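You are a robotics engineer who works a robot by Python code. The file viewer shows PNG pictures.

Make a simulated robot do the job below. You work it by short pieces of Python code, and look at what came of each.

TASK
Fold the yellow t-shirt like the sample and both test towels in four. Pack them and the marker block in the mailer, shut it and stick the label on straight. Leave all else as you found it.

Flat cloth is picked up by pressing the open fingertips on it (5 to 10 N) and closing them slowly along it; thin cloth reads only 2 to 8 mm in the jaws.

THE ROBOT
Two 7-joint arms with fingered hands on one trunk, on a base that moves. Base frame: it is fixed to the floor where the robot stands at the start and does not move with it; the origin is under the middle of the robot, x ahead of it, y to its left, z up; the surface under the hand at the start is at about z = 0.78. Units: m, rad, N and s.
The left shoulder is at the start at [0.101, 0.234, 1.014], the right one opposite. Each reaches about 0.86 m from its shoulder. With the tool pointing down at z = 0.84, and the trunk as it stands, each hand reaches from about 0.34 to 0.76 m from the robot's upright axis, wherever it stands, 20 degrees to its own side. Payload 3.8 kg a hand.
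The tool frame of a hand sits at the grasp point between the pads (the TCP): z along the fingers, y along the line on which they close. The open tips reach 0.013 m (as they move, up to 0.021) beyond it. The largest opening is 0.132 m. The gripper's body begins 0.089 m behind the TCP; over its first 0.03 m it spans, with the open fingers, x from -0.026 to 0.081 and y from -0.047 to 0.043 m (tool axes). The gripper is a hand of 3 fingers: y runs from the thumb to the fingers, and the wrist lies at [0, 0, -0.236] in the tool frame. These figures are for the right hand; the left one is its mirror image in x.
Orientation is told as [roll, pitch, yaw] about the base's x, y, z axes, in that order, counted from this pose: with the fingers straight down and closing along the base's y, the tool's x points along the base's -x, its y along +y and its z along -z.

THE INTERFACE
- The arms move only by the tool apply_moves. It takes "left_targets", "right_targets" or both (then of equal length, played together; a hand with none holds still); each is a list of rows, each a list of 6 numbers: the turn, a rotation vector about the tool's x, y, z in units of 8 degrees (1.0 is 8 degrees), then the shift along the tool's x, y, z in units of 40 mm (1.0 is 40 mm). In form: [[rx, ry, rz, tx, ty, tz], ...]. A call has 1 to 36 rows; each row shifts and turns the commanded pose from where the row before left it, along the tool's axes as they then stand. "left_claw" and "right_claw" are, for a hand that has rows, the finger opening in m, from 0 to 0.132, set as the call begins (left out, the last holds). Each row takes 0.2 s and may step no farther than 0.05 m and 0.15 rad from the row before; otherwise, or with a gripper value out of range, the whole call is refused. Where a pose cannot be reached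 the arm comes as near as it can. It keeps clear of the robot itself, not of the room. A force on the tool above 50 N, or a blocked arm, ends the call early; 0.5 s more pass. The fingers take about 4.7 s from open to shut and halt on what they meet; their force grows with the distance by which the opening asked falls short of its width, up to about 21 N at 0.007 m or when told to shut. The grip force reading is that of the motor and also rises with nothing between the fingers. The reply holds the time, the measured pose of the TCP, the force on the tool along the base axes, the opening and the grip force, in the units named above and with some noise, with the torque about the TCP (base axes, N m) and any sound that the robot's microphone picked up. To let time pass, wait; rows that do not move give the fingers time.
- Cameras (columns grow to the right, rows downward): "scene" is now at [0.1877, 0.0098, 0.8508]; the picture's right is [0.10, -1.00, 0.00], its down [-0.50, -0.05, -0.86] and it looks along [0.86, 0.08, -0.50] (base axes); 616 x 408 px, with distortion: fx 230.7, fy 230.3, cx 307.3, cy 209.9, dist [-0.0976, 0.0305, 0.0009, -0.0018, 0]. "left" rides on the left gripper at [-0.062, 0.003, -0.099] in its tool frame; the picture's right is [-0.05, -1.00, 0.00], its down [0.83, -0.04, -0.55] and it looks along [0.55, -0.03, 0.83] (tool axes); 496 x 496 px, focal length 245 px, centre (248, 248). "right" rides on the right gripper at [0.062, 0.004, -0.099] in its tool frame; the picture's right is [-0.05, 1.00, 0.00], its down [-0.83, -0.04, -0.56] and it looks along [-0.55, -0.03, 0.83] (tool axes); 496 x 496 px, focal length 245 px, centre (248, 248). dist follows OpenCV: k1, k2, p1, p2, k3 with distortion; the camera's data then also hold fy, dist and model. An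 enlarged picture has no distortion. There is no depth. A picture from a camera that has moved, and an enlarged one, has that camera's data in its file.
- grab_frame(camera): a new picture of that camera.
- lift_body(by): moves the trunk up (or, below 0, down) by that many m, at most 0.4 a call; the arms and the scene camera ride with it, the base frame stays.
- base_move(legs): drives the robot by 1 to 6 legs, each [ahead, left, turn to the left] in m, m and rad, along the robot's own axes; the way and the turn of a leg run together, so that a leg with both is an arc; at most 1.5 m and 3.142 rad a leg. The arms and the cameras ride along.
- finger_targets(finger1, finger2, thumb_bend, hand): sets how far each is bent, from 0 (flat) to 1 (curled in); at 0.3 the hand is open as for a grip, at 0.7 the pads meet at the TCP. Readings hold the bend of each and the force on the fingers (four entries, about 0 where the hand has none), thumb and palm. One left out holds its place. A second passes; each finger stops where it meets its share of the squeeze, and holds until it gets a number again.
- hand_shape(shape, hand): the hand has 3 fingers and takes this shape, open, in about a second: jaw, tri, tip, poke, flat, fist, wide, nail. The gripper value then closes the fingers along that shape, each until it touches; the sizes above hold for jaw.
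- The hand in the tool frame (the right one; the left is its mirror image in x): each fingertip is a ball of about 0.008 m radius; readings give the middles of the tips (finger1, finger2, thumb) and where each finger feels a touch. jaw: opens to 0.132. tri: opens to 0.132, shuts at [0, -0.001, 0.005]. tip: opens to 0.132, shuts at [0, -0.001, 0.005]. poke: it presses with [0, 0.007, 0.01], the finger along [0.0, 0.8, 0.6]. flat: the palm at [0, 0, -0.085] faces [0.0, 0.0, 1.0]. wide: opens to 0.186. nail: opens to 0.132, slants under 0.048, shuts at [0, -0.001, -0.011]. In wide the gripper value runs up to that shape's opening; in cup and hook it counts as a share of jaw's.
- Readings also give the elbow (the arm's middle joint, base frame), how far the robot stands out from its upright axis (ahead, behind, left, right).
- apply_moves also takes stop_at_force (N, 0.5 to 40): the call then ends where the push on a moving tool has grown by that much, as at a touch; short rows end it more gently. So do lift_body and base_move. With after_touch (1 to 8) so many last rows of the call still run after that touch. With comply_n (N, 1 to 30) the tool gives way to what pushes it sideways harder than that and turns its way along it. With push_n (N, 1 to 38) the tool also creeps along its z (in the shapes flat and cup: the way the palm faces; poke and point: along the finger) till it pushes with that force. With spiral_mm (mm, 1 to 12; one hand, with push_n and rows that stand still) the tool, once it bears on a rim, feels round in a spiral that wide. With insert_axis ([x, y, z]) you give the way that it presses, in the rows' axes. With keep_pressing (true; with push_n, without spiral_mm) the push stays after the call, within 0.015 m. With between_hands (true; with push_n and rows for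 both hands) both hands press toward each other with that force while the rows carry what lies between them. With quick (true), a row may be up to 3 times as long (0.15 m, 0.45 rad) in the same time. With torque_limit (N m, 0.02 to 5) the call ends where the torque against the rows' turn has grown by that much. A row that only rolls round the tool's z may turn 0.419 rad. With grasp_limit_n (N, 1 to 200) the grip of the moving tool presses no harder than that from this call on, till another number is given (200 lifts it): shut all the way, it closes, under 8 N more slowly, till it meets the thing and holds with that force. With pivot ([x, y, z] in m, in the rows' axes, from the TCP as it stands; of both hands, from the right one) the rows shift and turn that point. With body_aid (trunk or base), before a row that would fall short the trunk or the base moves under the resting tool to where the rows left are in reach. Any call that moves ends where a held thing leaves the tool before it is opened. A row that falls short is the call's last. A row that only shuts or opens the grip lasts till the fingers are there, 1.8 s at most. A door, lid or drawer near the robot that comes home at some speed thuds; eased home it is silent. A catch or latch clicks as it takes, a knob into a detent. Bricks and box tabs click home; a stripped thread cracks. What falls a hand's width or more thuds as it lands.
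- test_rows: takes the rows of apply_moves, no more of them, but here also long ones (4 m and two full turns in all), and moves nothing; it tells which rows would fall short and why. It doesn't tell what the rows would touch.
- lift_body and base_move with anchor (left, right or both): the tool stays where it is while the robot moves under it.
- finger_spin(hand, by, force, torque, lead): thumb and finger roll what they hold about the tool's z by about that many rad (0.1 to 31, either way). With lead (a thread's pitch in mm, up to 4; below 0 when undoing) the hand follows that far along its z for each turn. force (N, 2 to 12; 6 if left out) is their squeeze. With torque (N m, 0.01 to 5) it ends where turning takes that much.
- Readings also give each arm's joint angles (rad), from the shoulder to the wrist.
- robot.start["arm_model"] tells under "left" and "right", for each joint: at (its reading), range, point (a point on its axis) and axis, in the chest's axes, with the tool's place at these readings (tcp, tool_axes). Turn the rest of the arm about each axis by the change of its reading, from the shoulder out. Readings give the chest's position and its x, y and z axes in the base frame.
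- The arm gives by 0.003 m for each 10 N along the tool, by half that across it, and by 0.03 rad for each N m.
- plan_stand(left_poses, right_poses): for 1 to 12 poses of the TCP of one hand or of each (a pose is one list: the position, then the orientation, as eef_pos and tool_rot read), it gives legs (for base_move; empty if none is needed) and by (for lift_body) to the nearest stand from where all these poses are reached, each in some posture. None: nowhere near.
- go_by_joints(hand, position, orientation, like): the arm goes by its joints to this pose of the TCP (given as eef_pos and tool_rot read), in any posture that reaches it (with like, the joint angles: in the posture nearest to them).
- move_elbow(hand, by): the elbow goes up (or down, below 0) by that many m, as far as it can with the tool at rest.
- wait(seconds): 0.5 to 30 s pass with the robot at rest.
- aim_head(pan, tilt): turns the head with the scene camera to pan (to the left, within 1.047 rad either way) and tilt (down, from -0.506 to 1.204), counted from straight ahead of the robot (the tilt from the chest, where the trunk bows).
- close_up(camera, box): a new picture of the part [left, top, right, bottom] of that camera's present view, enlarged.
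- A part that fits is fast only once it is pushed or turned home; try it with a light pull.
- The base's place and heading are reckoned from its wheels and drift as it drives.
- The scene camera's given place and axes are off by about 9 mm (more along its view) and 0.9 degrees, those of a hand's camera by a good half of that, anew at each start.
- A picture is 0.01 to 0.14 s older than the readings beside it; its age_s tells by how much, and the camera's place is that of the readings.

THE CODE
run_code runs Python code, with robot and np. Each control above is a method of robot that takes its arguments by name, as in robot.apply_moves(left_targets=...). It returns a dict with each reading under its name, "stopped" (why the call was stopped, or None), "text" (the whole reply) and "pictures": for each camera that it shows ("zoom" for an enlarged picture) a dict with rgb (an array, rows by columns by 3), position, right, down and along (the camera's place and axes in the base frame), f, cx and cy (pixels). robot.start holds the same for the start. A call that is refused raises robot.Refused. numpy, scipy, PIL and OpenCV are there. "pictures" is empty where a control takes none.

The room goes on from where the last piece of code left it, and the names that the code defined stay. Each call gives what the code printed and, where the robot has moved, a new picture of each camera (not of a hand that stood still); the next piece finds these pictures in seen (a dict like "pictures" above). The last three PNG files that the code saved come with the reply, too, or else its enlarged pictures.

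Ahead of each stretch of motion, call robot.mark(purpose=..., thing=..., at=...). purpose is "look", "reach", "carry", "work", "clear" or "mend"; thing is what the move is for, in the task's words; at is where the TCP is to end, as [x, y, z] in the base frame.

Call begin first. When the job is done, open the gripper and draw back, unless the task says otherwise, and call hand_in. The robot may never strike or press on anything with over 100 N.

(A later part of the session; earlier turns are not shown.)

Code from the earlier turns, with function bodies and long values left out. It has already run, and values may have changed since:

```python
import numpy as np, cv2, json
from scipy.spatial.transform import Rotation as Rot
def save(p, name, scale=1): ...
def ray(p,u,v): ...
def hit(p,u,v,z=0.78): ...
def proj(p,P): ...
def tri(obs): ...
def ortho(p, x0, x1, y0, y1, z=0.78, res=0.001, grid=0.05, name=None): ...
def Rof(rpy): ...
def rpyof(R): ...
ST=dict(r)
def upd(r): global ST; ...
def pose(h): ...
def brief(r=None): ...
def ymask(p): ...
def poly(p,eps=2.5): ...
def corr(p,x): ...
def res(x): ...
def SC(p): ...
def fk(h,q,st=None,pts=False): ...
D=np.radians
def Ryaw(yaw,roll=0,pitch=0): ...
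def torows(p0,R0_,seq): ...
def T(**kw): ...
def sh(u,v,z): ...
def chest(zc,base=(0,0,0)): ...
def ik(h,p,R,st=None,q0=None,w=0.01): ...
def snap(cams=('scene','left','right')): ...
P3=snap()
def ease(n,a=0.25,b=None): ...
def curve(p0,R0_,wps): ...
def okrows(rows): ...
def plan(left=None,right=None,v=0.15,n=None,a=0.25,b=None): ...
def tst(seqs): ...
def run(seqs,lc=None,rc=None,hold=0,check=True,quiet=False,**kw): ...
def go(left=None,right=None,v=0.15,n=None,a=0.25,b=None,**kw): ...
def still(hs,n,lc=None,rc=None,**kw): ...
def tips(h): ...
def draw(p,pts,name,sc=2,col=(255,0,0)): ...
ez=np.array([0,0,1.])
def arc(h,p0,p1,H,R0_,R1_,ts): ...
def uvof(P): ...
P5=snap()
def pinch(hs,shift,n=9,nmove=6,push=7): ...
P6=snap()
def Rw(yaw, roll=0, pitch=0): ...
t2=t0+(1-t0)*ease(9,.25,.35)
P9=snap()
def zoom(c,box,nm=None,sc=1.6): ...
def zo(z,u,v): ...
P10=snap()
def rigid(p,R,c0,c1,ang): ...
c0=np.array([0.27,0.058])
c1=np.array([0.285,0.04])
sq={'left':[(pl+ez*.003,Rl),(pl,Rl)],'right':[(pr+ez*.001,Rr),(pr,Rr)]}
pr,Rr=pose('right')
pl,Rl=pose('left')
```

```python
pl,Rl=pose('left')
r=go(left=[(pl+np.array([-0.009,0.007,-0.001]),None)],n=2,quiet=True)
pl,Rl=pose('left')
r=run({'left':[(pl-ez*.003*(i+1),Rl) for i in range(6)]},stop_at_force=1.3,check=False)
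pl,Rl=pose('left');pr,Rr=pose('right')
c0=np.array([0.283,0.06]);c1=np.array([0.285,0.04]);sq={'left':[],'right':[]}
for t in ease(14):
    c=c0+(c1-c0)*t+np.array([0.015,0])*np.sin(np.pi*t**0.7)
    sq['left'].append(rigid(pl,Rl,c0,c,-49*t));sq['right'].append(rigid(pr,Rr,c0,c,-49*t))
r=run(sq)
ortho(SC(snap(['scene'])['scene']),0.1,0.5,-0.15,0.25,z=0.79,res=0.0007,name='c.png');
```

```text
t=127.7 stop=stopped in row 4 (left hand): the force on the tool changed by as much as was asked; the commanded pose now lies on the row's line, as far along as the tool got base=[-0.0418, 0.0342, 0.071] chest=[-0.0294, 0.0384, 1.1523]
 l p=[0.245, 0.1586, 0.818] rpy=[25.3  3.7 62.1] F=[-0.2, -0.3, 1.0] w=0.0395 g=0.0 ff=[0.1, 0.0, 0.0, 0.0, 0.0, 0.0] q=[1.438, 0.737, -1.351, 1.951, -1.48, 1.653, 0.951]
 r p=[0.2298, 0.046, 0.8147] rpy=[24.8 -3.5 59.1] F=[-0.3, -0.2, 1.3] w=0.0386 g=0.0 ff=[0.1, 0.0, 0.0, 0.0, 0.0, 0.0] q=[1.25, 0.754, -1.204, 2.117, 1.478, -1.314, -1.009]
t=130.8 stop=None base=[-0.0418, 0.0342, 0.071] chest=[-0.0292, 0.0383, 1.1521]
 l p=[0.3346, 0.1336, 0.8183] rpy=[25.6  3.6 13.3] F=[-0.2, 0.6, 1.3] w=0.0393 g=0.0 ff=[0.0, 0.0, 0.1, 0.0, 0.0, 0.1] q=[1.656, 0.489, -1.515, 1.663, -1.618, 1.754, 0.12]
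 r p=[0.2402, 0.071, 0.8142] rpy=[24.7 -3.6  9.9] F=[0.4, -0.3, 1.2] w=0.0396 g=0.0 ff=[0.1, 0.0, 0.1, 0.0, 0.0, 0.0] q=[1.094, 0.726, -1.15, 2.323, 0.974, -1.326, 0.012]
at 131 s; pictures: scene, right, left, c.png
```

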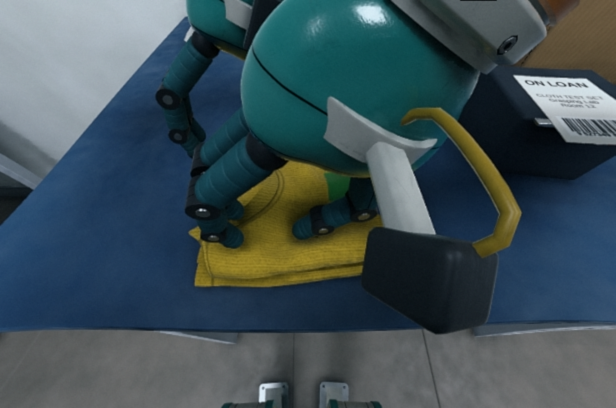

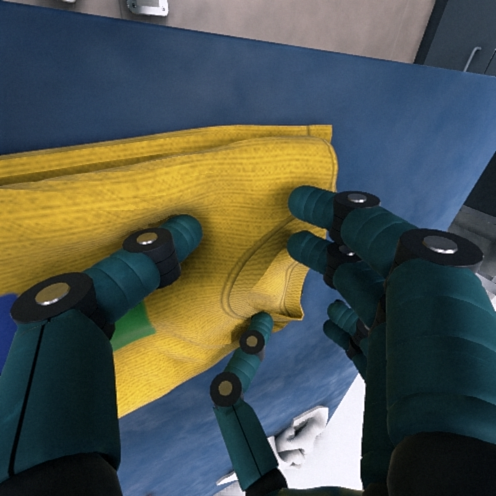

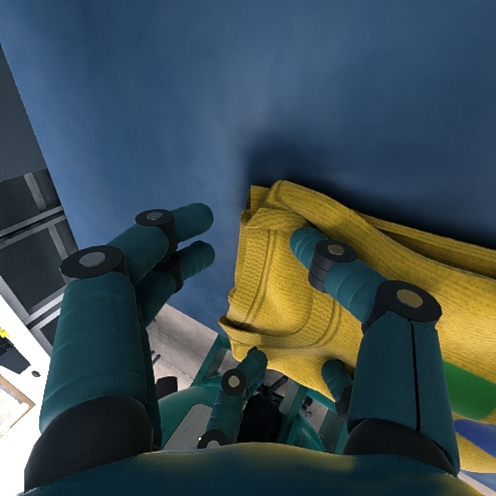

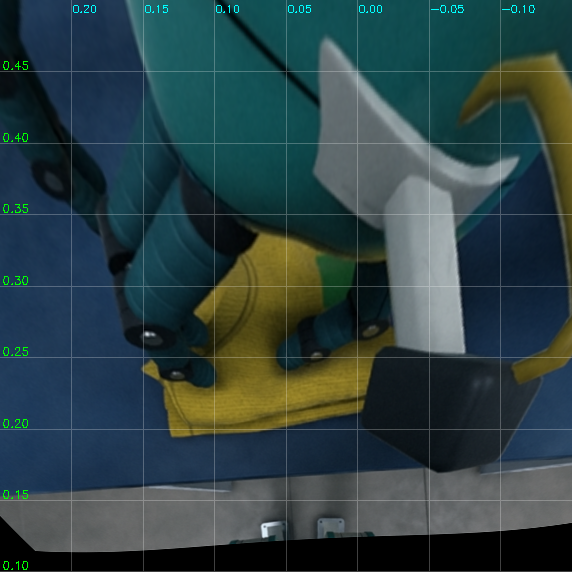

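```python
pl,Rl=pose('left');pr,Rr=pose('right')
robot.mark(purpose='reach',thing='test towels',at=[0.52,-0.02,0.98])
r=go(left=[(pl+ez*.05,Rl),((0.43,0.20,0.94),Rw(55)),((0.54,0.26,0.98),Rw(94))],right=[(pr+ez*.05,Rr),((0.36,0.0,0.94),Rw(6)),((0.52,-0.02,0.98),Rw(4))],n=15,lc=0.04,rc=0.04)
P11=snap()
zc=zoom('scene',[150,110,450,320],'a.png');zr=zoom('right',[110,180,310,380],'b.png');zs_=zoom('scene',[175,0,305,60],'c.png')
```

```text
t=134.2 stop=None base=[-0.0418, 0.0342, 0.071] chest=[-0.0293, 0.0384, 1.1524]
 l p=[0.5402, 0.2607, 0.9785] rpy=[ 0.3  0.3 93.6] F=[-0.4, -0.1, -0.2] w=0.0409 g=0.0 ff=[0.0, 0.0, 0.0, 0.0, 0.1, 0.1] q=[1.806, 0.874, -1.304, 1.203, -1.456, 1.607, 0.717]
 r p=[0.5198, -0.0192, 0.9787] rpy=[0.  0.1 4.4] F=[0.0, 0.0, 0.0] w=0.0396 g=0.0 ff=[0.0, 0.0, 0.1, 0.1, 0.0, 0.0] q=[1.709, 0.719, -1.059, 1.347, 1.515, -1.754, -0.599]
at 134 s; pictures: scene, right, left, a.png, b.png, c.png
```

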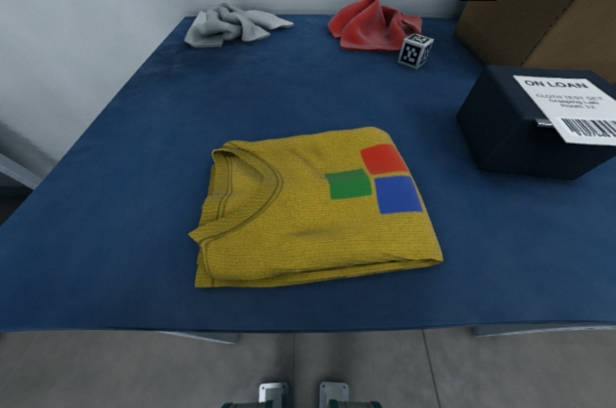

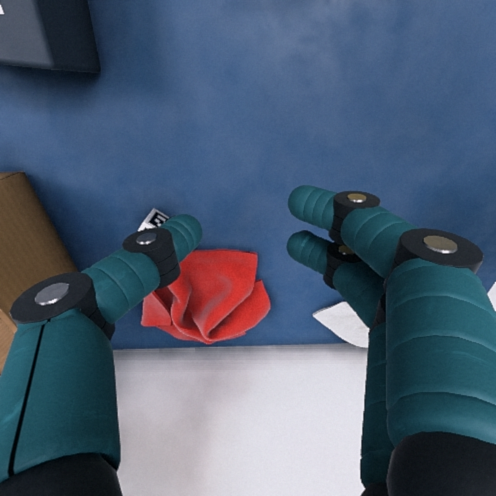

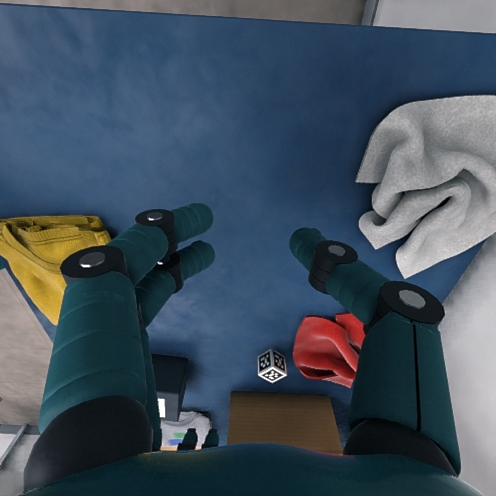

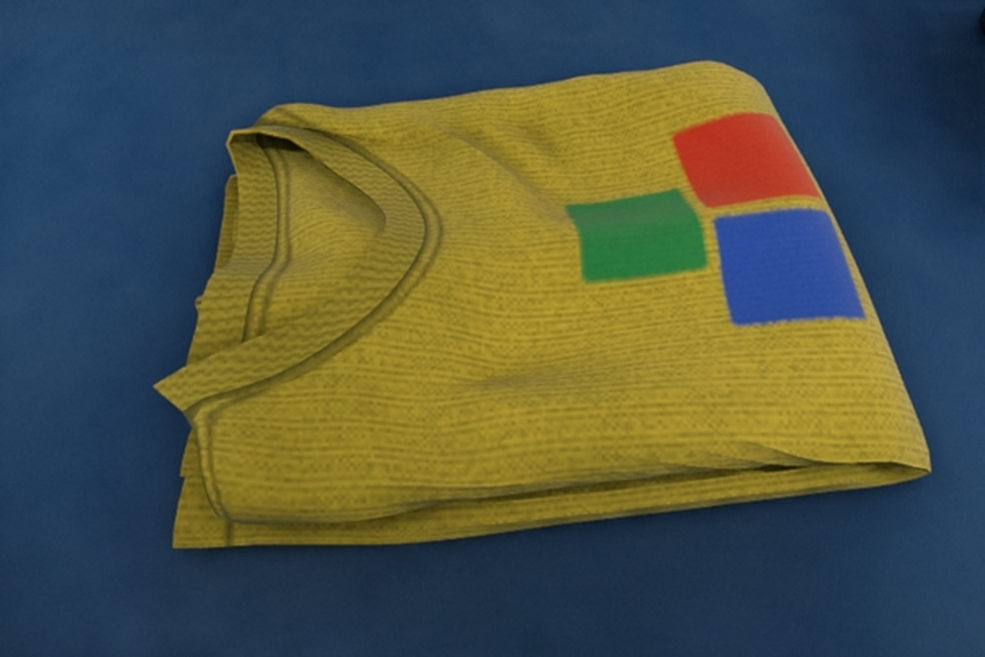

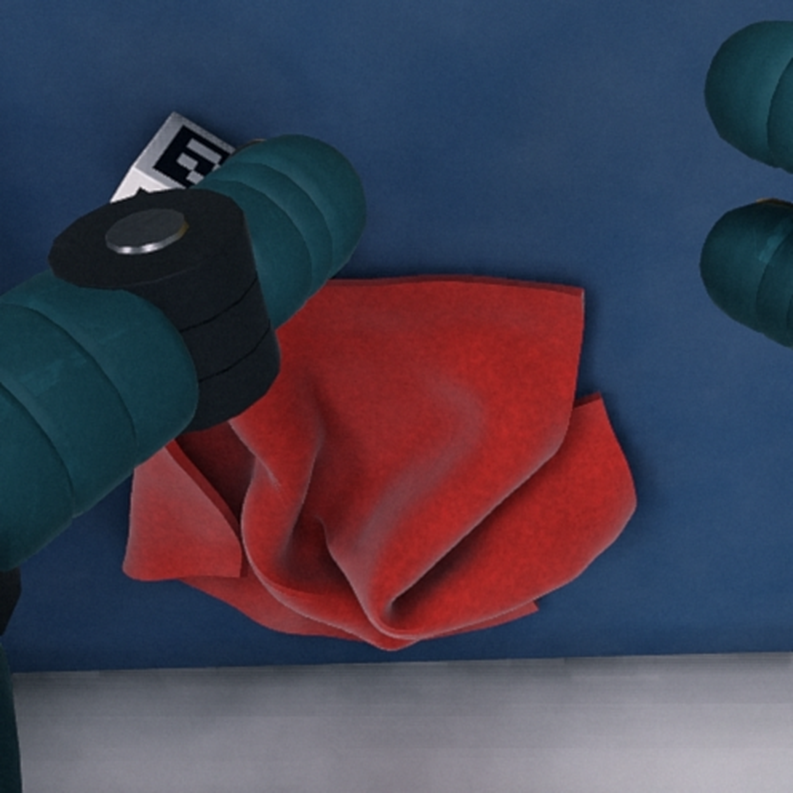

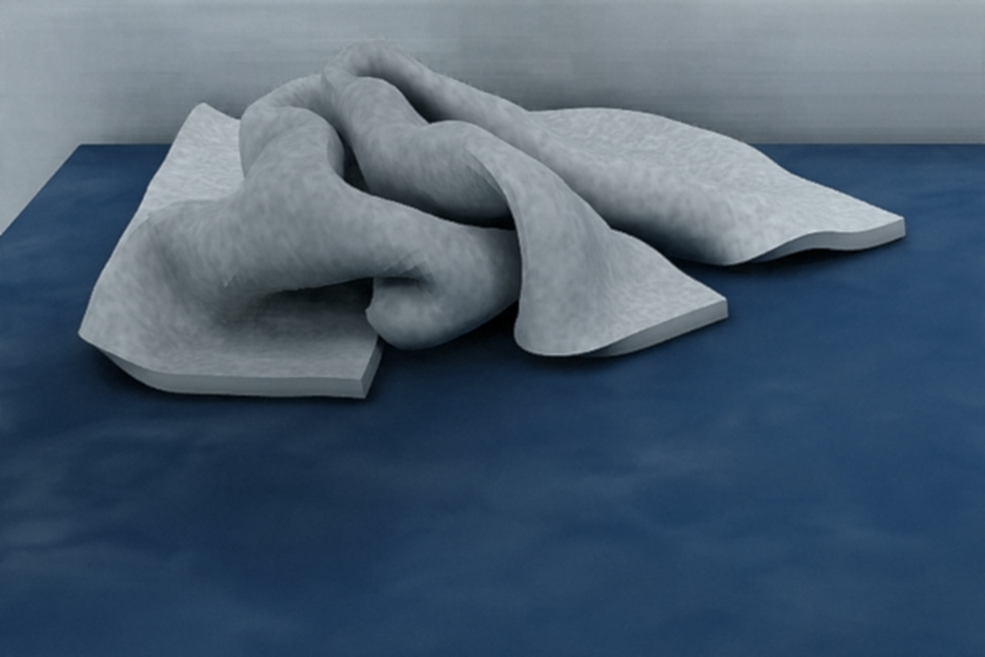

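```python
zl=zoom('left',[320,80,496,300],'a.png',2);zl2=zoom('left',[280,295,380,395],'b.png',1.6);zs2=zoom('scene',[320,0,440,70],'c.png')
print(hit(P11['left'],356,182,0.783),hit(P11['left'],377,249,0.783),hit(P11['left'],405,278,0.783))
```

```text
[0.6747 0.2388 0.783 ] [0.7405 0.147  0.783 ] [0.8065 0.0995 0.783 ]
at 134 s; pictures: a.png, b.png, c.png
```

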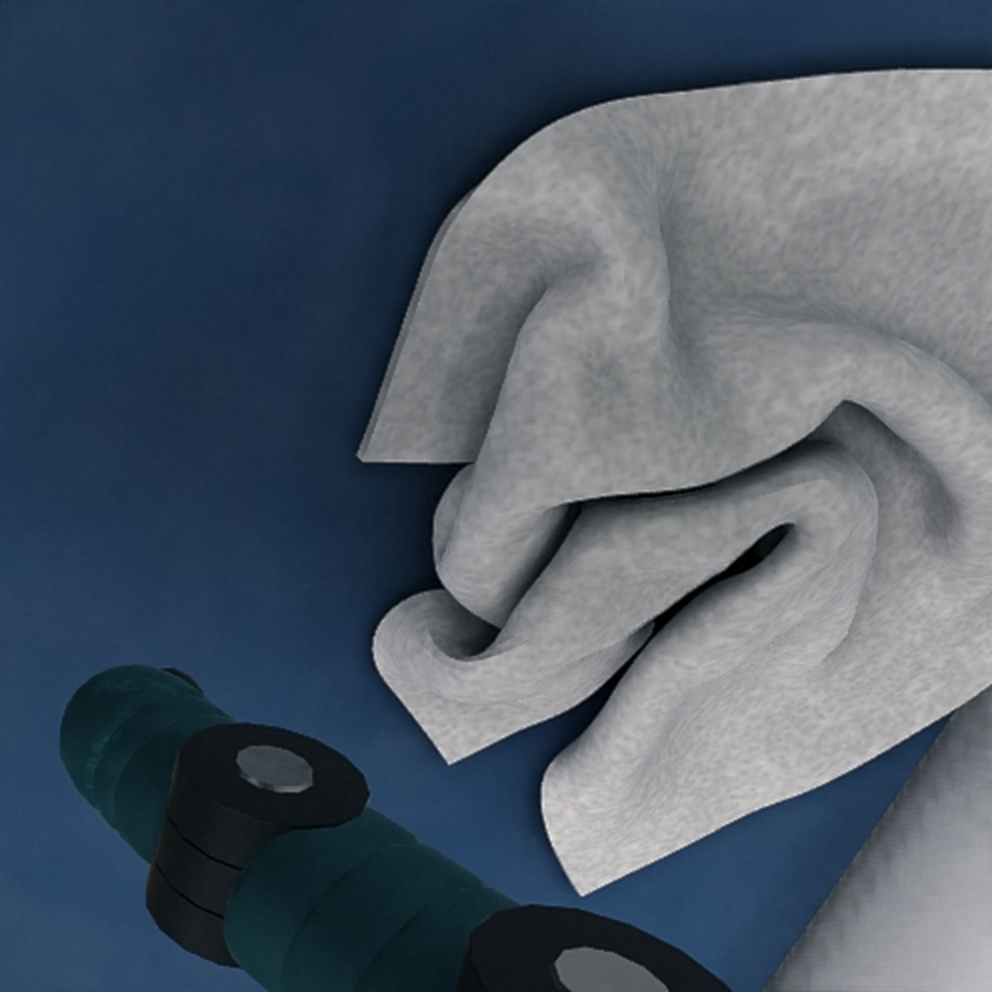

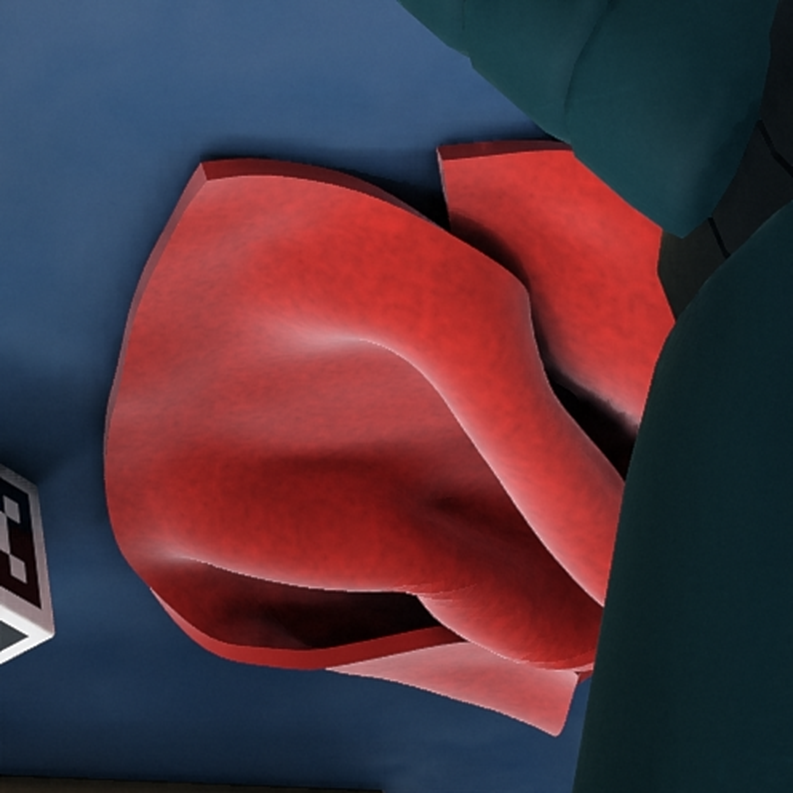

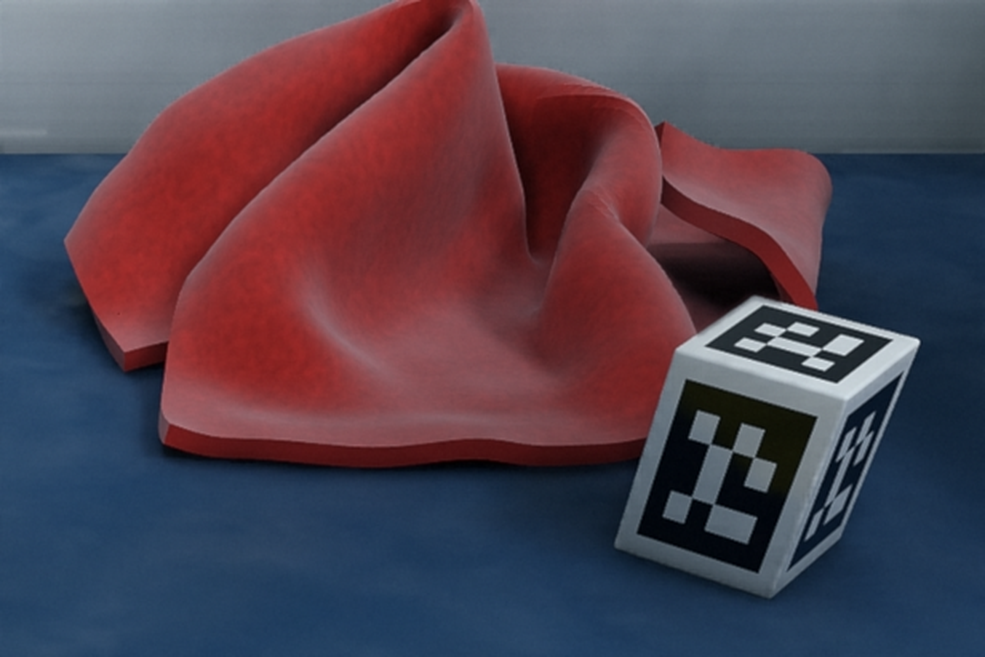

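```python
ims=[]
for P,box in((P3,(220,330,380,460)),(P5,(170,330,330,460)),(P6,(190,330,350,460))):
    im=P['left']['rgb'][box[1]:box[3],box[0]:box[2]].astype(float)
    ims.append(cv2.resize(np.clip(im*1.8,0,255).astype(np.uint8),None,fx=3,fy=3,interpolation=cv2.INTER_CUBIC))
save(np.hstack(ims),'a.png')
save(np.hstack([P9['left']['rgb'],P9['right']['rgb'],P10['left']['rgb']]),'b.png')
print(P10['left']['position'],P10['right']['position'])
```

```text
[0.2315 0.1915 0.9202] [ 0.2422 -0.052   0.9166]
at 134 s; pictures: a.png, b.png
```

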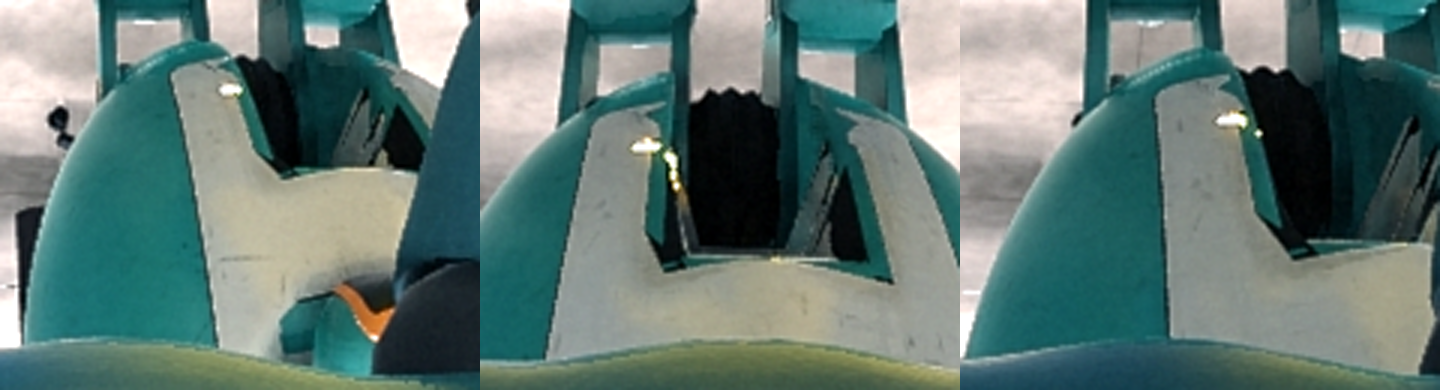

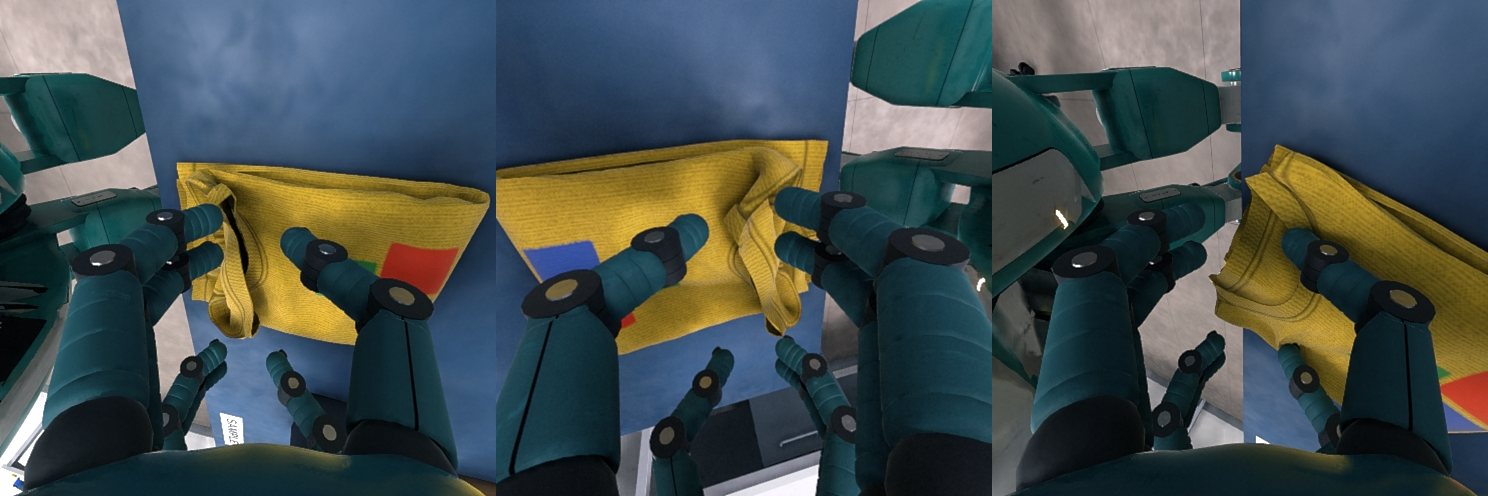

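```python
print(tri([(P3['left'],313.3,390),(P5['left'],231,420.7),(P6['left'],300.7,416.7)]))
print(tri([(P3['left'],277.3,354),(P5['left'],207.3,370.7),(P6['left'],255.7,361.7)]))
print(tri([(P3['left'],220+337/3,330+285/3),(P3['left'],220+337/3,330+285/3+.01)]) if 0 else '')
print(ST['chest axes'],ST['chest position'],ST['trunk travel left (down, up)'])
CH=[(1.0081,0.0541-0.0026,32.1),(1.152,0.0128,np.degrees(np.arcsin(-ST['chest axes'][0][2]))),(1.1802,-0.0162,8.2)];print(CH)
def chest(zc,base=(0,0,0)):
    zz=[c[0] for c in CH]
    x=np.interp(zc,zz,[c[1] for c in CH]);a=D(np.interp(zc,zz,[c[2] for c in CH]))
    Rb=Rot.from_euler('z',base[2]).as_matrix();C=Rb@Rot.from_euler('y',a).as_matrix()
    return {'chest axes':C.T,'chest position':Rb@np.array([x,0,zc])+np.array([base[0],base[1],0])}
for zc in(1.15,1.10,1.05):
  for b in[(-0.04,0.035,.07),(0.0,0.13,.07),(0.03,0.13,.07)]:
    st=chest(zc,b);out=[]
    for h,p,R in[('left',(.70,.26,.80),Rw(130)),('right',(.72,.17,.81),Rw(40,0,-10)),('left',(.68,-.01,.80),Rw(50))]:
        q,e,er,P=ik(h,np.array(p),R,st);out.append('e=%.3f q4=%.2f q7=%.2f'%(e+er*.2,q[3],q[6]))
    print(zc,b,out)
```

```text
(array([0.0855, 0.0917, 0.915 ]), [0.30500905632215775, 0.47807679713745493, 0.9455700944852149])
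(array([0.0378, 0.1374, 0.8178]), [0.027115782143208107, 0.360215769708331, 0.34246355794498934])

[[0.9602, 0.0664, -0.2713], [-0.069, 0.9976, 0.0], [0.2707, 0.0187, 0.9625]] [-0.0293, 0.0384, 1.1524] [-0.447, 0.034]
[(1.0081, 0.051500000000000004, 32.1), (1.152, 0.0128, np.float64(15.74163907199324)), (1.1802, -0.0162, 8.2)]
1.15 (-0.04, 0.035, 0.07) ['e=0.081 q4=0.19 q7=0.82', 'e=0.125 q4=0.19 q7=-1.61', 'e=0.117 q4=0.19 q7=-0.19']
1.15 (0.0, 0.13, 0.07) ['e=0.052 q4=0.19 q7=0.97', 'e=0.048 q4=0.19 q7=-1.72', 'e=0.123 q4=0.19 q7=-0.05']
1.15 (0.03, 0.13, 0.07) ['e=0.025 q4=0.19 q7=0.97', 'e=0.022 q4=0.19 q7=-1.70', 'e=0.099 q4=0.19 q7=-0.03']
1.1 (-0.04, 0.035, 0.07) ['e=0.060 q4=0.19 q7=0.82', 'e=0.103 q4=0.19 q7=-1.61', 'e=0.096 q4=0.19 q7=-0.19']
1.1 (0.0, 0.13, 0.07) ['e=0.031 q4=0.19 q7=0.97', 'e=0.027 q4=0.19 q7=-1.72', 'e=0.103 q4=0.19 q7=-0.05']
1.1 (0.03, 0.13, 0.07) ['e=0.004 q4=0.19 q7=0.98', 'e=0.002 q4=0.20 q7=-1.70', 'e=0.079 q4=0.19 q7=-0.03']
1.05 (-0.04, 0.035, 0.07) ['e=0.043 q4=0.19 q7=0.82', 'e=0.086 q4=0.19 q7=-1.62', 'e=0.079 q4=0.19 q7=-0.19']
1.05 (0.0, 0.13, 0.07) ['e=0.015 q4=0.19 q7=0.97', 'e=0.011 q4=0.19 q7=-1.72', 'e=0.088 q4=0.19 q7=-0.04']
1.05 (0.03, 0.13, 0.07) ['e=0.000 q4=0.60 q7=1.19', 'e=0.000 q4=0.63 q7=-1.48', 'e=0.064 q4=0.19 q7=-0.02']
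at 134 s; pictures: none, as the robot has not moved
```

```python
ZO={'left':0.0048,'right':0.0}   # told z minus true z of each hand
def pinpose(h,ball,digit,az,tilt,w,lean=0):
    # ball: centre of the pressing fingertip(s); az: direction from it to the other digit; tilt raises the other digit
    d=np.array([np.cos(D(az)),np.sin(D(az)),0]);n=np.cross(ez,d)
    yaw=az-90 if digit=='thumb' else az+90
    R=Rot.from_rotvec(d*D(lean)).as_matrix()@Rot.from_rotvec(-n*D(tilt)).as_matrix()@Ryaw(yaw)
    off=np.array([0,-(w/2+.0088),.004]) if digit=='thumb' else np.array([0,w/2+.0082,.0048])
    return np.array(ball,float)+ez*ZO[h]-R@off,R
W=0.036
def emu(base):
    # maps a pose to where it would be relative to the robot if the base stood at `base`
    b=ST['robot x, y, heading'];Q=Rot.from_euler('z',b[2]-base[2]).as_matrix()
    return lambda pr:(Q@(pr[0]-np.array([base[0],base[1],0]))+np.array([b[0],b[1],0]),Q@pr[1])
E=emu((0.04,0.12,0.07))
L=[pinpose('left',(.692,.253,z),'fingers',25,35,W) for z in(.84,.792)]+[pinpose('left',(.50,.315,.792),'fingers',-45,35,W),pinpose('left',(.50,.315,.792),'fingers',-45,0,W)]
Rr=[pinpose('right',(.7425,.159,z),'thumb',75,42,W,-15) for z in(.84,.792)]+[pinpose('right',(.50,.075,.792),'thumb',45,35,W),pinpose('right',(.50,.075,.792),'thumb',45,0,W)]
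for a in L+Rr: print(a[0],a[1][:,2],np.degrees(rpyof(a[1])))
print(T(left=[E(a) for a in L],right=[E(a) for a in Rr]))
```

```text
[0.709  0.2609 0.8638] [ 0.5198  0.2424 -0.8192] [-35.   0. 115.]
[0.709  0.2609 0.8158] [ 0.5198  0.2424 -0.8192] [-35.   0. 115.]
[0.5132 0.3018 0.8158] [ 0.4056 -0.4056 -0.8192] [-35.   0.  45.]
[0.5185 0.2965 0.8016] [ 0.  0. -1.] [ 0.  0. 45.]
[0.7417 0.1771 0.8602] [ 0.359   0.5965 -0.7178] [ 42. -15. -15.]
[0.7417 0.1771 0.8122] [ 0.359   0.5965 -0.7178] [ 42. -15. -15.]
[0.5139 0.0889 0.8106] [ 0.4056  0.4056 -0.8192] [ 35.   0. -45.]
[0.519 0.094 0.796] [ 0.  0. -1.] [  0.   0. -45.]
every row is in reach
left fingertips at the last pose, as now bent (base frame): [[0.426, 0.239, 0.796], [0.409, 0.222, 0.796], [0.458, 0.19, 0.797]]
right fingertips at the last pose, as now bent (base frame): [[0.449, 0.037, 0.791], [0.465, 0.02, 0.791], [0.417, -0.011, 0.792]]
at 134 s; pictures: scene
```

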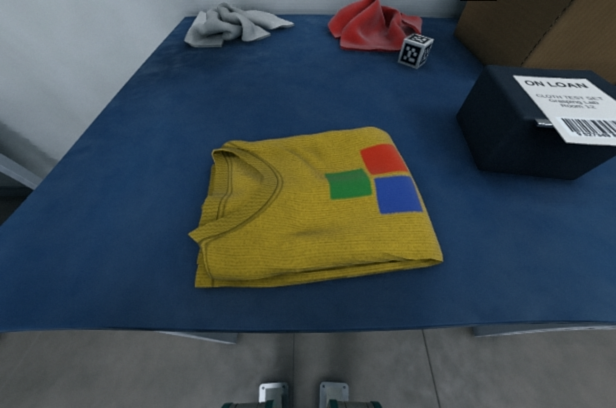

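```python
robot.mark(purpose='reach',thing='grey test towel, two corners',at=[0.709,0.261,0.816])
r=upd(robot.base_move(legs=[[0.085,0.082,0.0]]));brief(r)
r=upd(robot.aim_head(pan=0.12,tilt=0.55))
r=go(left=[pinpose('left',(.68,.262,.88),'fingers',20,28,W),pinpose('left',(.690,.253,.825),'fingers',25,35,W)],right=[pinpose('right',(.71,.14,.885),'thumb',80,32,W,-10),pinpose('right',(.740,.158,.825),'thumb',75,42,W,-15)],n=11,lc=W,rc=W)
P12=snap()
t=tips('left');t2=t.copy();t2[:,2]=0.786;draw(P12['left'],t2,'a.png')
t=tips('right');t2=t.copy();t2[:,2]=0.786;draw(P12['right'],t2,'b.png')
zc=zoom('scene',[220,100,400,240],'c.png')
```

```text
t=137.8 stop=stopped in leg 1: the robot was blocked (the scanner: something stands in the base's way); the commanded pose is now the measured one base=[-0.0028, 0.0826, 0.067] chest=[0.0061, 0.0806, 1.1523]
 l p=[0.5755, 0.3031, 0.9786] rpy=[ 0.2  0.3 93.6] F=[-0.2, 0.4, 0.1] w=0.0409 g=0.1 ff=[0.1, 0.0, 0.1, 0.0, 0.1, 0.1] q=[1.806, 0.876, -1.306, 1.206, -1.457, 1.607, 0.717]
 r p=[0.555, 0.023, 0.9789] rpy=[0.  0.  4.4] F=[-0.2, -0.1, 0.0] w=0.0396 g=0.1 ff=[0.0, 0.0, 0.0, 0.0, 0.0, 0.1] q=[1.707, 0.721, -1.059, 1.349, 1.515, -1.752, -0.595]
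NOT RUN ['right hand would fall short: row 9 (row 9: the arm is stretched; short by 0.02 m and 0.07 rad; the last pose is in reach with the trunk moved by -0.15 m; with body_aid the robot looks for a place from which the rows are in reach)']
Traceback (most recent call last):
  File "code63", line 4, in <module>
    r=go(left=[pinpose('left',(.68,.262,.88),'fingers',20,28,W),pinpose('left',(.690,.253,.825),'fingers',25,35,W)],right=[pinpose('right',(.71,.14,.885),'thumb',80,32,W,-10),pinpose('right',(.740,.158,.825),'thumb',75,42,W,-15)],n=11,lc=W,rc=W)
  File "code12", line 52, in go
    def go(left=None,right=None,v=0.15,n=None,a=0.25,b=None,**kw): return run(plan(left,right,v,n,a,b),**kw)
                                                                          ~~~^^^^^^^^^^^^^^^^^^^^^^^^^^^^^^^
  File "code12", line 39, in run
    if any('short' in l for l in t): print('NOT RUN',t);raise RuntimeError('unreachable')
                                                        ^^^^^^^^^^^^^^^^^^^^^^^^^^^^^^^^^
RuntimeError: unreachable
at 139 s; pictures: scene, right, left
```

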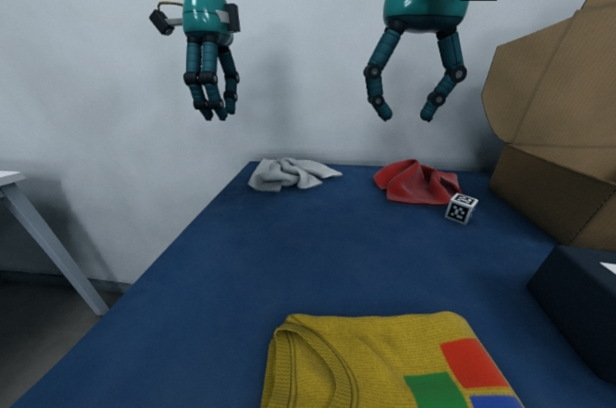

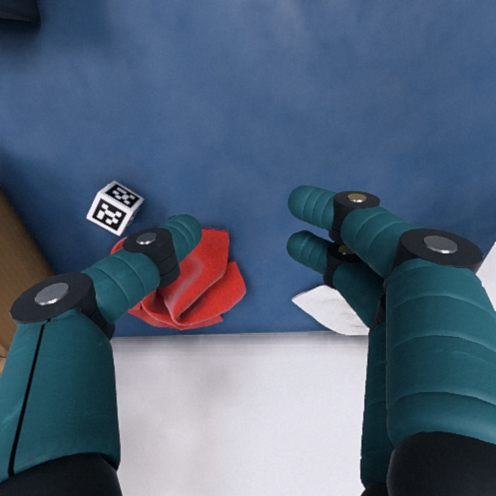

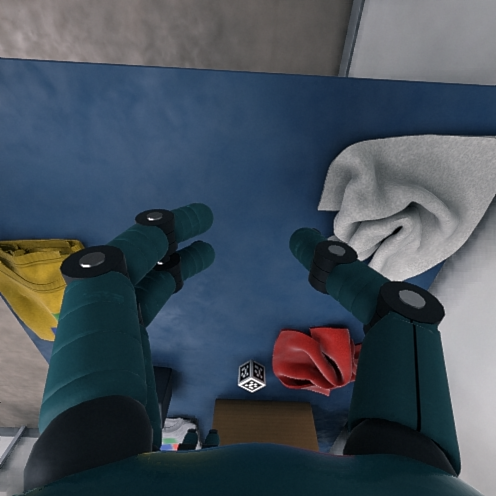

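```python
b=ST['robot x, y, heading']
for zc_ in(1.15,1.11,1.08,1.05):
    st=chest(zc_,b);out=[]
    for h,pr_ in[('left',pinpose('left',(.692,.253,.792),'fingers',25,35,W)),('right',pinpose('right',(.7425,.159,.792),'thumb',75,42,W,-15)),('right',pinpose('right',(.7425,.159,.792),'thumb',60,42,W,-15)),('right',pinpose('right',(.7425,.159,.825),'thumb',65,42,W,-22))]:
        q,e,er,P=ik(h,pr_[0],pr_[1],st);out.append('e=%.3f q4=%.2f'%(e+er*.2,q[3]))
    print(zc_,out)
```

```text
1.15 ['e=0.000 q4=0.94', 'e=0.018 q4=0.19', 'e=0.000 q4=0.30', 'e=0.000 q4=0.67']
1.11 ['e=0.000 q4=1.11', 'e=0.000 q4=0.43', 'e=0.000 q4=0.73', 'e=0.000 q4=0.89']
1.08 ['e=0.000 q4=1.20', 'e=0.000 q4=0.68', 'e=0.000 q4=0.88', 'e=0.000 q4=1.01']
1.05 ['e=0.000 q4=1.28', 'e=0.000 q4=0.83', 'e=0.000 q4=0.99', 'e=0.000 q4=1.10']
at 139 s; pictures: none, as the robot has not moved
```

```python
r=upd(robot.lift_body(by=-0.03));brief(r)
CH.insert(1,(ST['chest position'][2],np.hypot(ST['chest position'][0]-b[0],0)/np.cos(b[2]),np.degrees(np.arcsin(-ST['chest axes'][0][2]))));print(CH)
r=go(left=[pinpose('left',(.672,.262,.88),'fingers',20,28,W),pinpose('left',(.690,.253,.825),'fingers',25,35,W)],right=[pinpose('right',(.69,.135,.885),'thumb',75,32,W,-14),pinpose('right',(.740,.158,.825),'thumb',66,42,W,-20)],n=11,lc=W,rc=W)
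P12=snap()
t=tips('left');t2=t.copy();t2[:,2]=0.786;draw(P12['left'],t2,'a.png')
t=tips('right');t2=t.copy();t2[:,2]=0.786;draw(P12['right'],t2,'b.png')
zc=zoom('scene',[220,100,400,240],'c.png')
```

```text
t=140.2 stop=None base=[-0.0029, 0.0825, 0.067] chest=[0.0224, 0.0818, 1.1196]
 l p=[0.5753, 0.3027, 0.9496] rpy=[ 0.1  0.3 93.7] F=[-0.1, -0.2, -0.3] w=0.0409 g=0.0 ff=[0.0, 0.0, 0.0, 0.0, 0.0, 0.0] q=[1.812, 0.927, -1.136, 1.314, -1.55, 1.698, 0.784]
 r p=[0.5552, 0.0228, 0.95] rpy=[ 0.2 -0.1  4.5] F=[0.2, -0.1, 0.4] w=0.0396 g=0.0 ff=[0.1, 0.0, 0.0, 0.0, 0.1, 0.1] q=[1.637, 0.663, -0.747, 1.438, 1.307, -1.97, -0.571]
[(1.0081, 0.051500000000000004, 32.1), (1.1196, np.float64(0.02525666738686604), np.float64(21.31529925977884)), (1.152, 0.0128, np.float64(15.74163907199324)), (1.1802, -0.0162, 8.2)]
t=142.9 stop=None base=[-0.0028, 0.0826, 0.067] chest=[0.0221, 0.0816, 1.1205]
 l p=[0.7068, 0.2615, 0.8474] rpy=[-35.   0. 115.] F=[0.0, 0.0, 0.6] w=0.0351 g=0.0 ff=[0.0, 0.1, 0.0, 0.0, 0.0, 0.1] q=[1.733, 0.632, -1.347, 1.155, -2.238, 1.271, 1.401]
 r p=[0.7403, 0.176, 0.8426] rpy=[ 41.7 -19.9 -24. ] F=[-0.3, -0.3, 0.1] w=0.0368 g=0.0 ff=[0.0, 0.0, 0.0, 0.0, 0.0, 0.0] q=[1.513, 0.347, -0.754, 0.855, 0.997, -0.845, -0.569]
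at 143 s; pictures: scene, right, left, a.png, b.png, c.png
```

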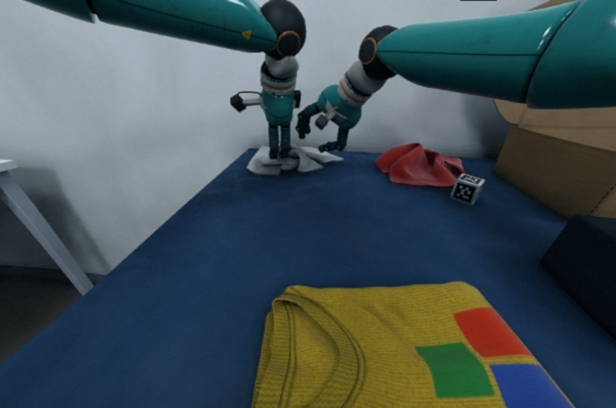

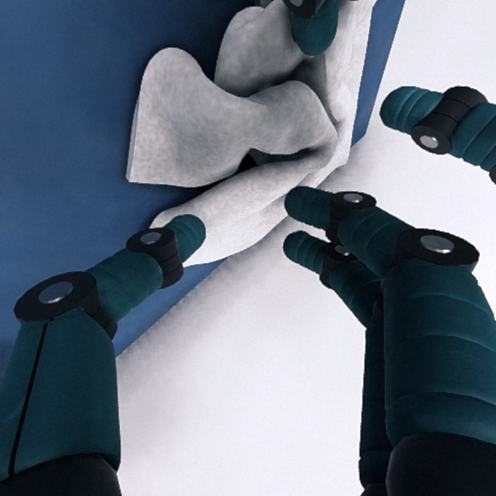

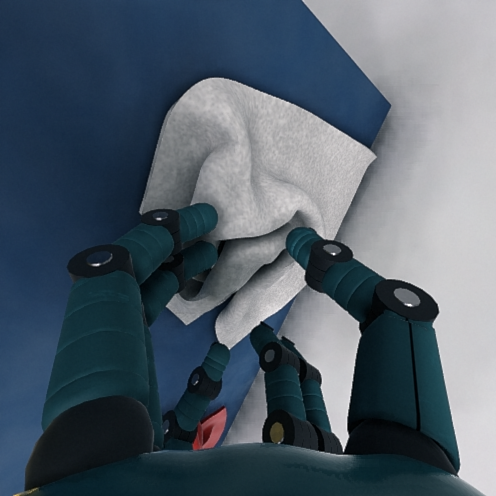

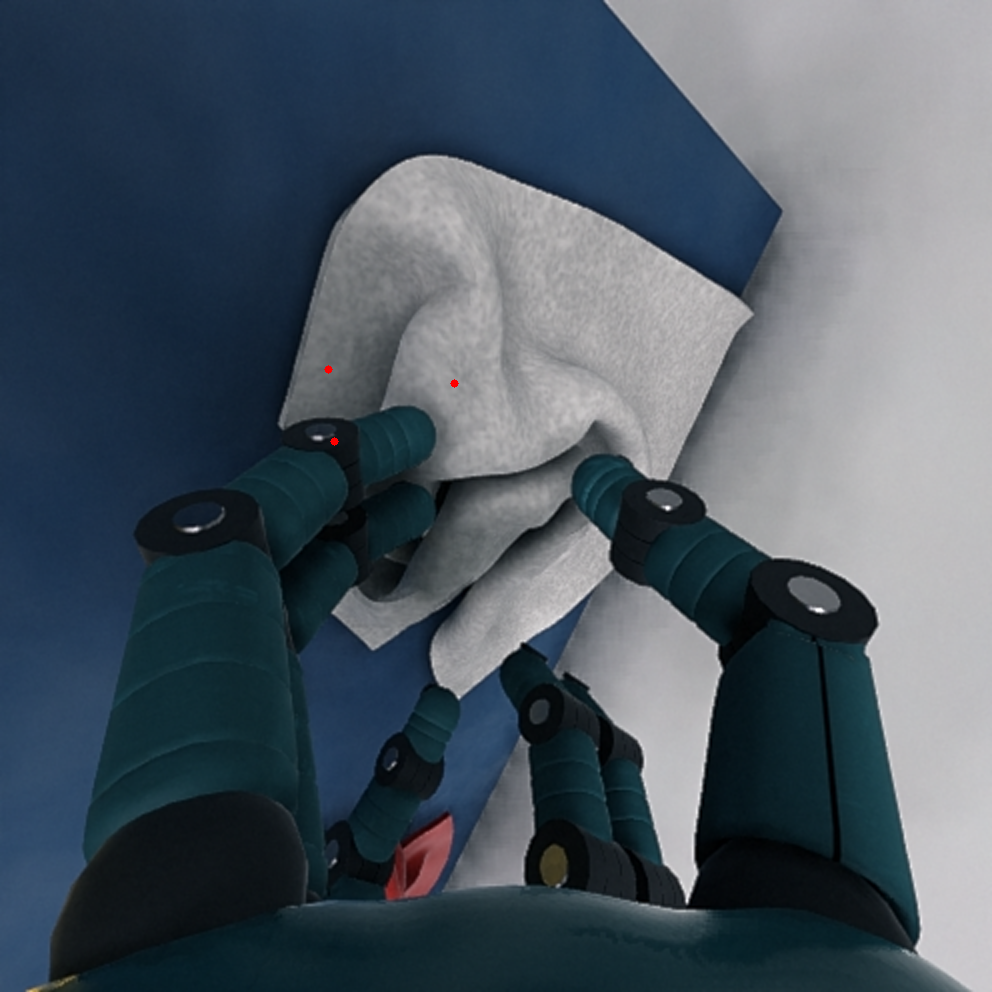

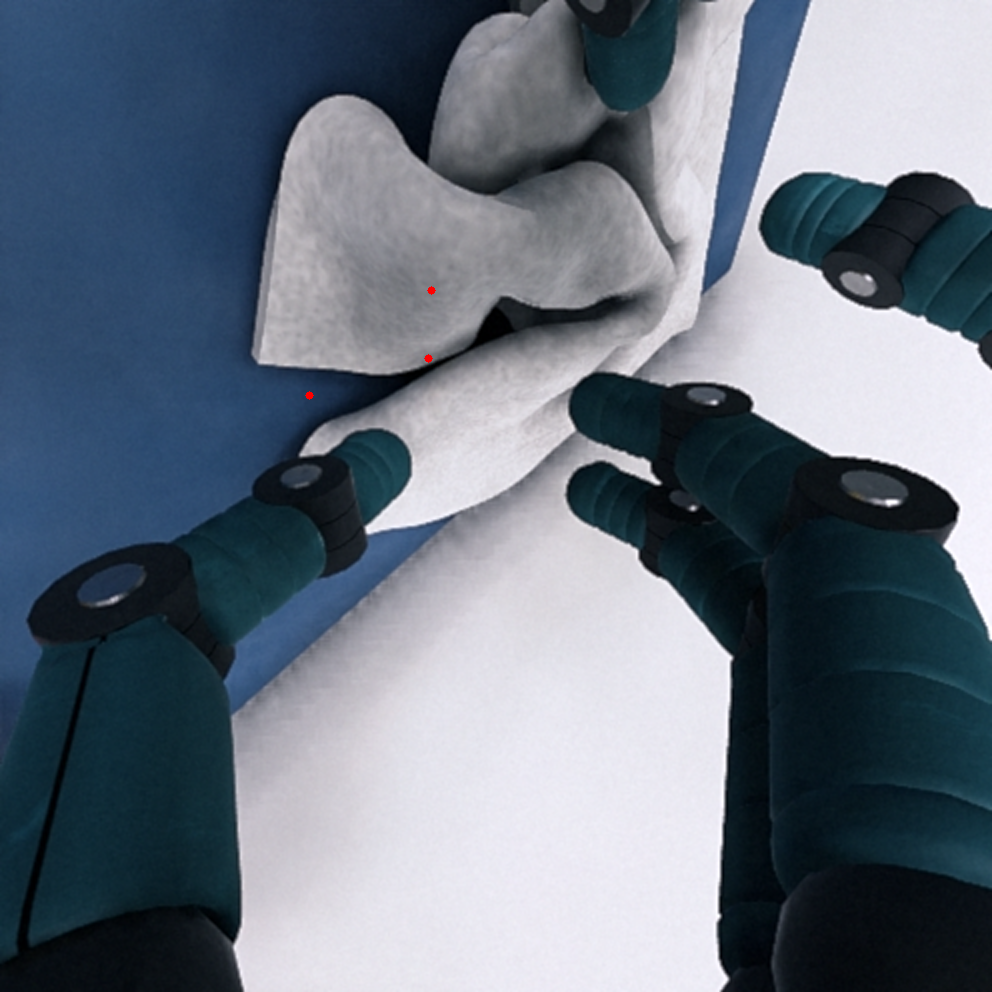

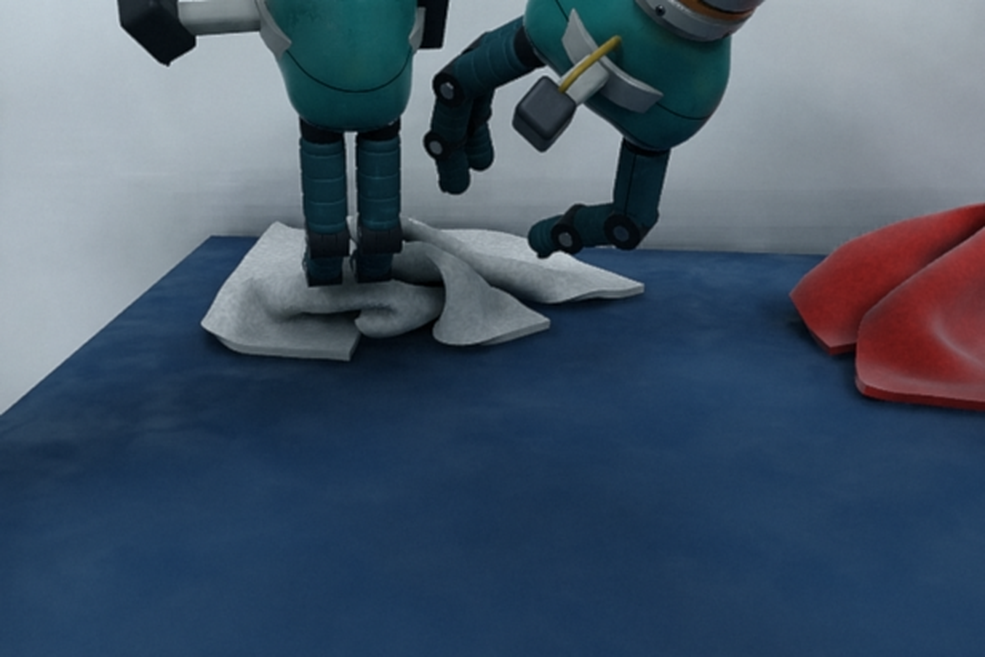

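```python
print('B',tri([(P12['right'],129,180),(P12['left'],186,324.5),zo(zc,550,319)]),hit(P12['right'],129,180,0.786),hit(P12['right'],150,185,0.786),hit(P12['right'],136,125,0.786))
print('A',tri([(P12['left'],140,213),zo(zc,351,350)]),hit(P12['left'],140,213,0.786))
print('D',tri([(P12['left'],376,157),zo(zc,276,222)]),'C',tri([(P12['left'],229,348),zo(zc,644,284)]))
```

```text
B (array([0.7333, 0.1528, 0.784 ]), [16.8848160929402, 8.359321288397766, 1.778660204661604]) [0.7216 0.1527 0.786 ] [0.7312 0.1593 0.786 ] [0.7015 0.1699 0.786 ]
A (array([0.6777, 0.2445, 0.7835]), [1.5049103745345223, 1.0417012929818439]) [0.6773 0.2445 0.786 ]
D (array([0.8841, 0.3555, 0.7888]), [2.7949529380277807, 2.5143120364925444]) C (array([0.813 , 0.105 , 0.7826]), [1.1727957887782026, 1.3907143696855249])
at 143 s; pictures: none, as the robot has not moved
```

```python
HO={'right':(0.0005,0.0036),'left':(-0.0015,-0.002)}
def HC(p,h):
    q=dict(p);q['position']=np.array(p['position'])+HO[h][0]*np.array(p['right'])+HO[h][1]*np.array(p['down']);return q
def snap(cams=('scene','left','right')):
    out={}
    for c in cams:
        r=upd(robot.grab_frame(camera=c));p=r['pictures'][c];out[c]=SC(p) if c=='scene' else HC(p,c)
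    return out
def zoom(c,box,nm=None,sc=1.6):
    z=robot.close_up(camera=c,box=box)['pictures']['zoom']
    z=SC(z) if c=='scene' else HC(z,c)
    z['sc']=sc
    if nm: save(z,nm,sc)
    return z
Bt=hit(HC(P12['right'],'right'),129,180,0.786);At=hit(HC(P12['left'],'left'),140,213,0.786+ZO['left']);print(At,Bt)
Ap=At[:2]+[0.015,0.019];Bp=Bt[:2]+[0.003,0.014]
robot.mark(purpose='work',thing='grey test towel, draw the corners apart',at=[0.513,0.30,0.816])
r=go(left=[pinpose('left',(*Ap,.805),'fingers',25,35,W),pinpose('left',(*Ap,.797),'fingers',25,35,W)],right=[pinpose('right',(*Bp,.808),'thumb',66,32,W,-20),pinpose('right',(*Bp,.797),'thumb',66,31,W,-20)],n=5)
def press(h,F=3,dmax=0.018,step=0.002,dirn=-ez):
    p,R=pose(h);n=int(round(dmax/step))
    return run({h:[(p+np.array(dirn)*step*(i+1),R) for i in range(n)]},stop_at_force=F,check=False)
press('left',3);press('right',2.5)
print(tips('left'),tips('right'))
zc=zoom('scene',[220,110,380,220],'c.png')
```

```text
[0.6736 0.2479 0.7908] [0.7253 0.1508 0.786 ]
t=144.3 stop=None base=[-0.0028, 0.0825, 0.067] chest=[0.0219, 0.0815, 1.1205]
 l p=[0.7057, 0.274, 0.8218] rpy=[-35.    0.1 114.9] F=[-0.3, 0.0, 2.1] w=0.0351 g=0.0 ff=[0.0, 0.0, 0.1, 0.1, 0.0, 0.0] q=[1.688, 0.642, -1.358, 1.148, -2.264, 1.223, 1.407]
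 r p=[0.7318, 0.1861, 0.8134] rpy=[ 30.9 -20.1 -24.1] F=[-0.2, -0.2, 0.4] w=0.0368 g=0.0 ff=[0.0, 0.0, 0.0, 0.1, 0.0, 0.0] q=[1.604, 0.227, -0.827, 0.668, 0.904, -0.93, -0.482]
t=145.6 stop=stopped in row 4 (left hand): the force on the tool changed by as much as was asked; the commanded pose now lies on the row's line, as far along as the tool got base=[-0.0028, 0.0826, 0.067] chest=[0.0219, 0.0815, 1.1204]
 l p=[0.7051, 0.2738, 0.8195] rpy=[-35.    0.1 115. ] F=[0.5, 0.5, 3.5] w=0.0351 g=0.2 ff=[0.0, 0.0, 0.0, 0.0, 0.0, 0.1] q=[1.686, 0.639, -1.358, 1.147, -2.267, 1.222, 1.408]
 r p=[0.7314, 0.1864, 0.8131] rpy=[ 30.9 -20.1 -24.1] F=[-0.1, -0.3, 0.1] w=0.0368 g=0.0 ff=[0.1, 0.0, 0.0, 0.0, 0.1, 0.0] q=[1.604, 0.227, -0.827, 0.668, 0.904, -0.93, -0.48]
t=147.3 stop=stopped in row 6 (right hand): the force on the tool changed by as much as was asked; the commanded pose now lies on the row's line, as far along as the tool got base=[-0.0028, 0.0826, 0.067] chest=[0.0217, 0.0815, 1.1204]
 l p=[0.7053, 0.2741, 0.8219] rpy=[-35.    0.1 115. ] F=[0.8, 0.3, 2.9] w=0.035 g=0.1 ff=[0.0, 0.0, 0.0, 0.0, 0.1, 0.0] q=[1.688, 0.641, -1.356, 1.148, -2.265, 1.225, 1.408]
 r p=[0.7307, 0.1867, 0.8058] rpy=[ 30.9 -20.1 -24.1] F=[0.1, 0.2, 2.5] w=0.0346 g=0.0 ff=[0.0, 0.1, 0.0, 0.1, 0.1, 0.0] q=[1.597, 0.218, -0.827, 0.653, 0.901, -0.915, -0.489]
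[[0.6842 0.2773 0.8023]
 [0.6934 0.2548 0.8021]
 [0.7276 0.2847 0.8334]] [[0.7269 0.2145 0.8098]
 [0.7484 0.2061 0.8183]
 [0.7275 0.1652 0.79  ]]
at 147 s; pictures: scene, right, left, c.png
```

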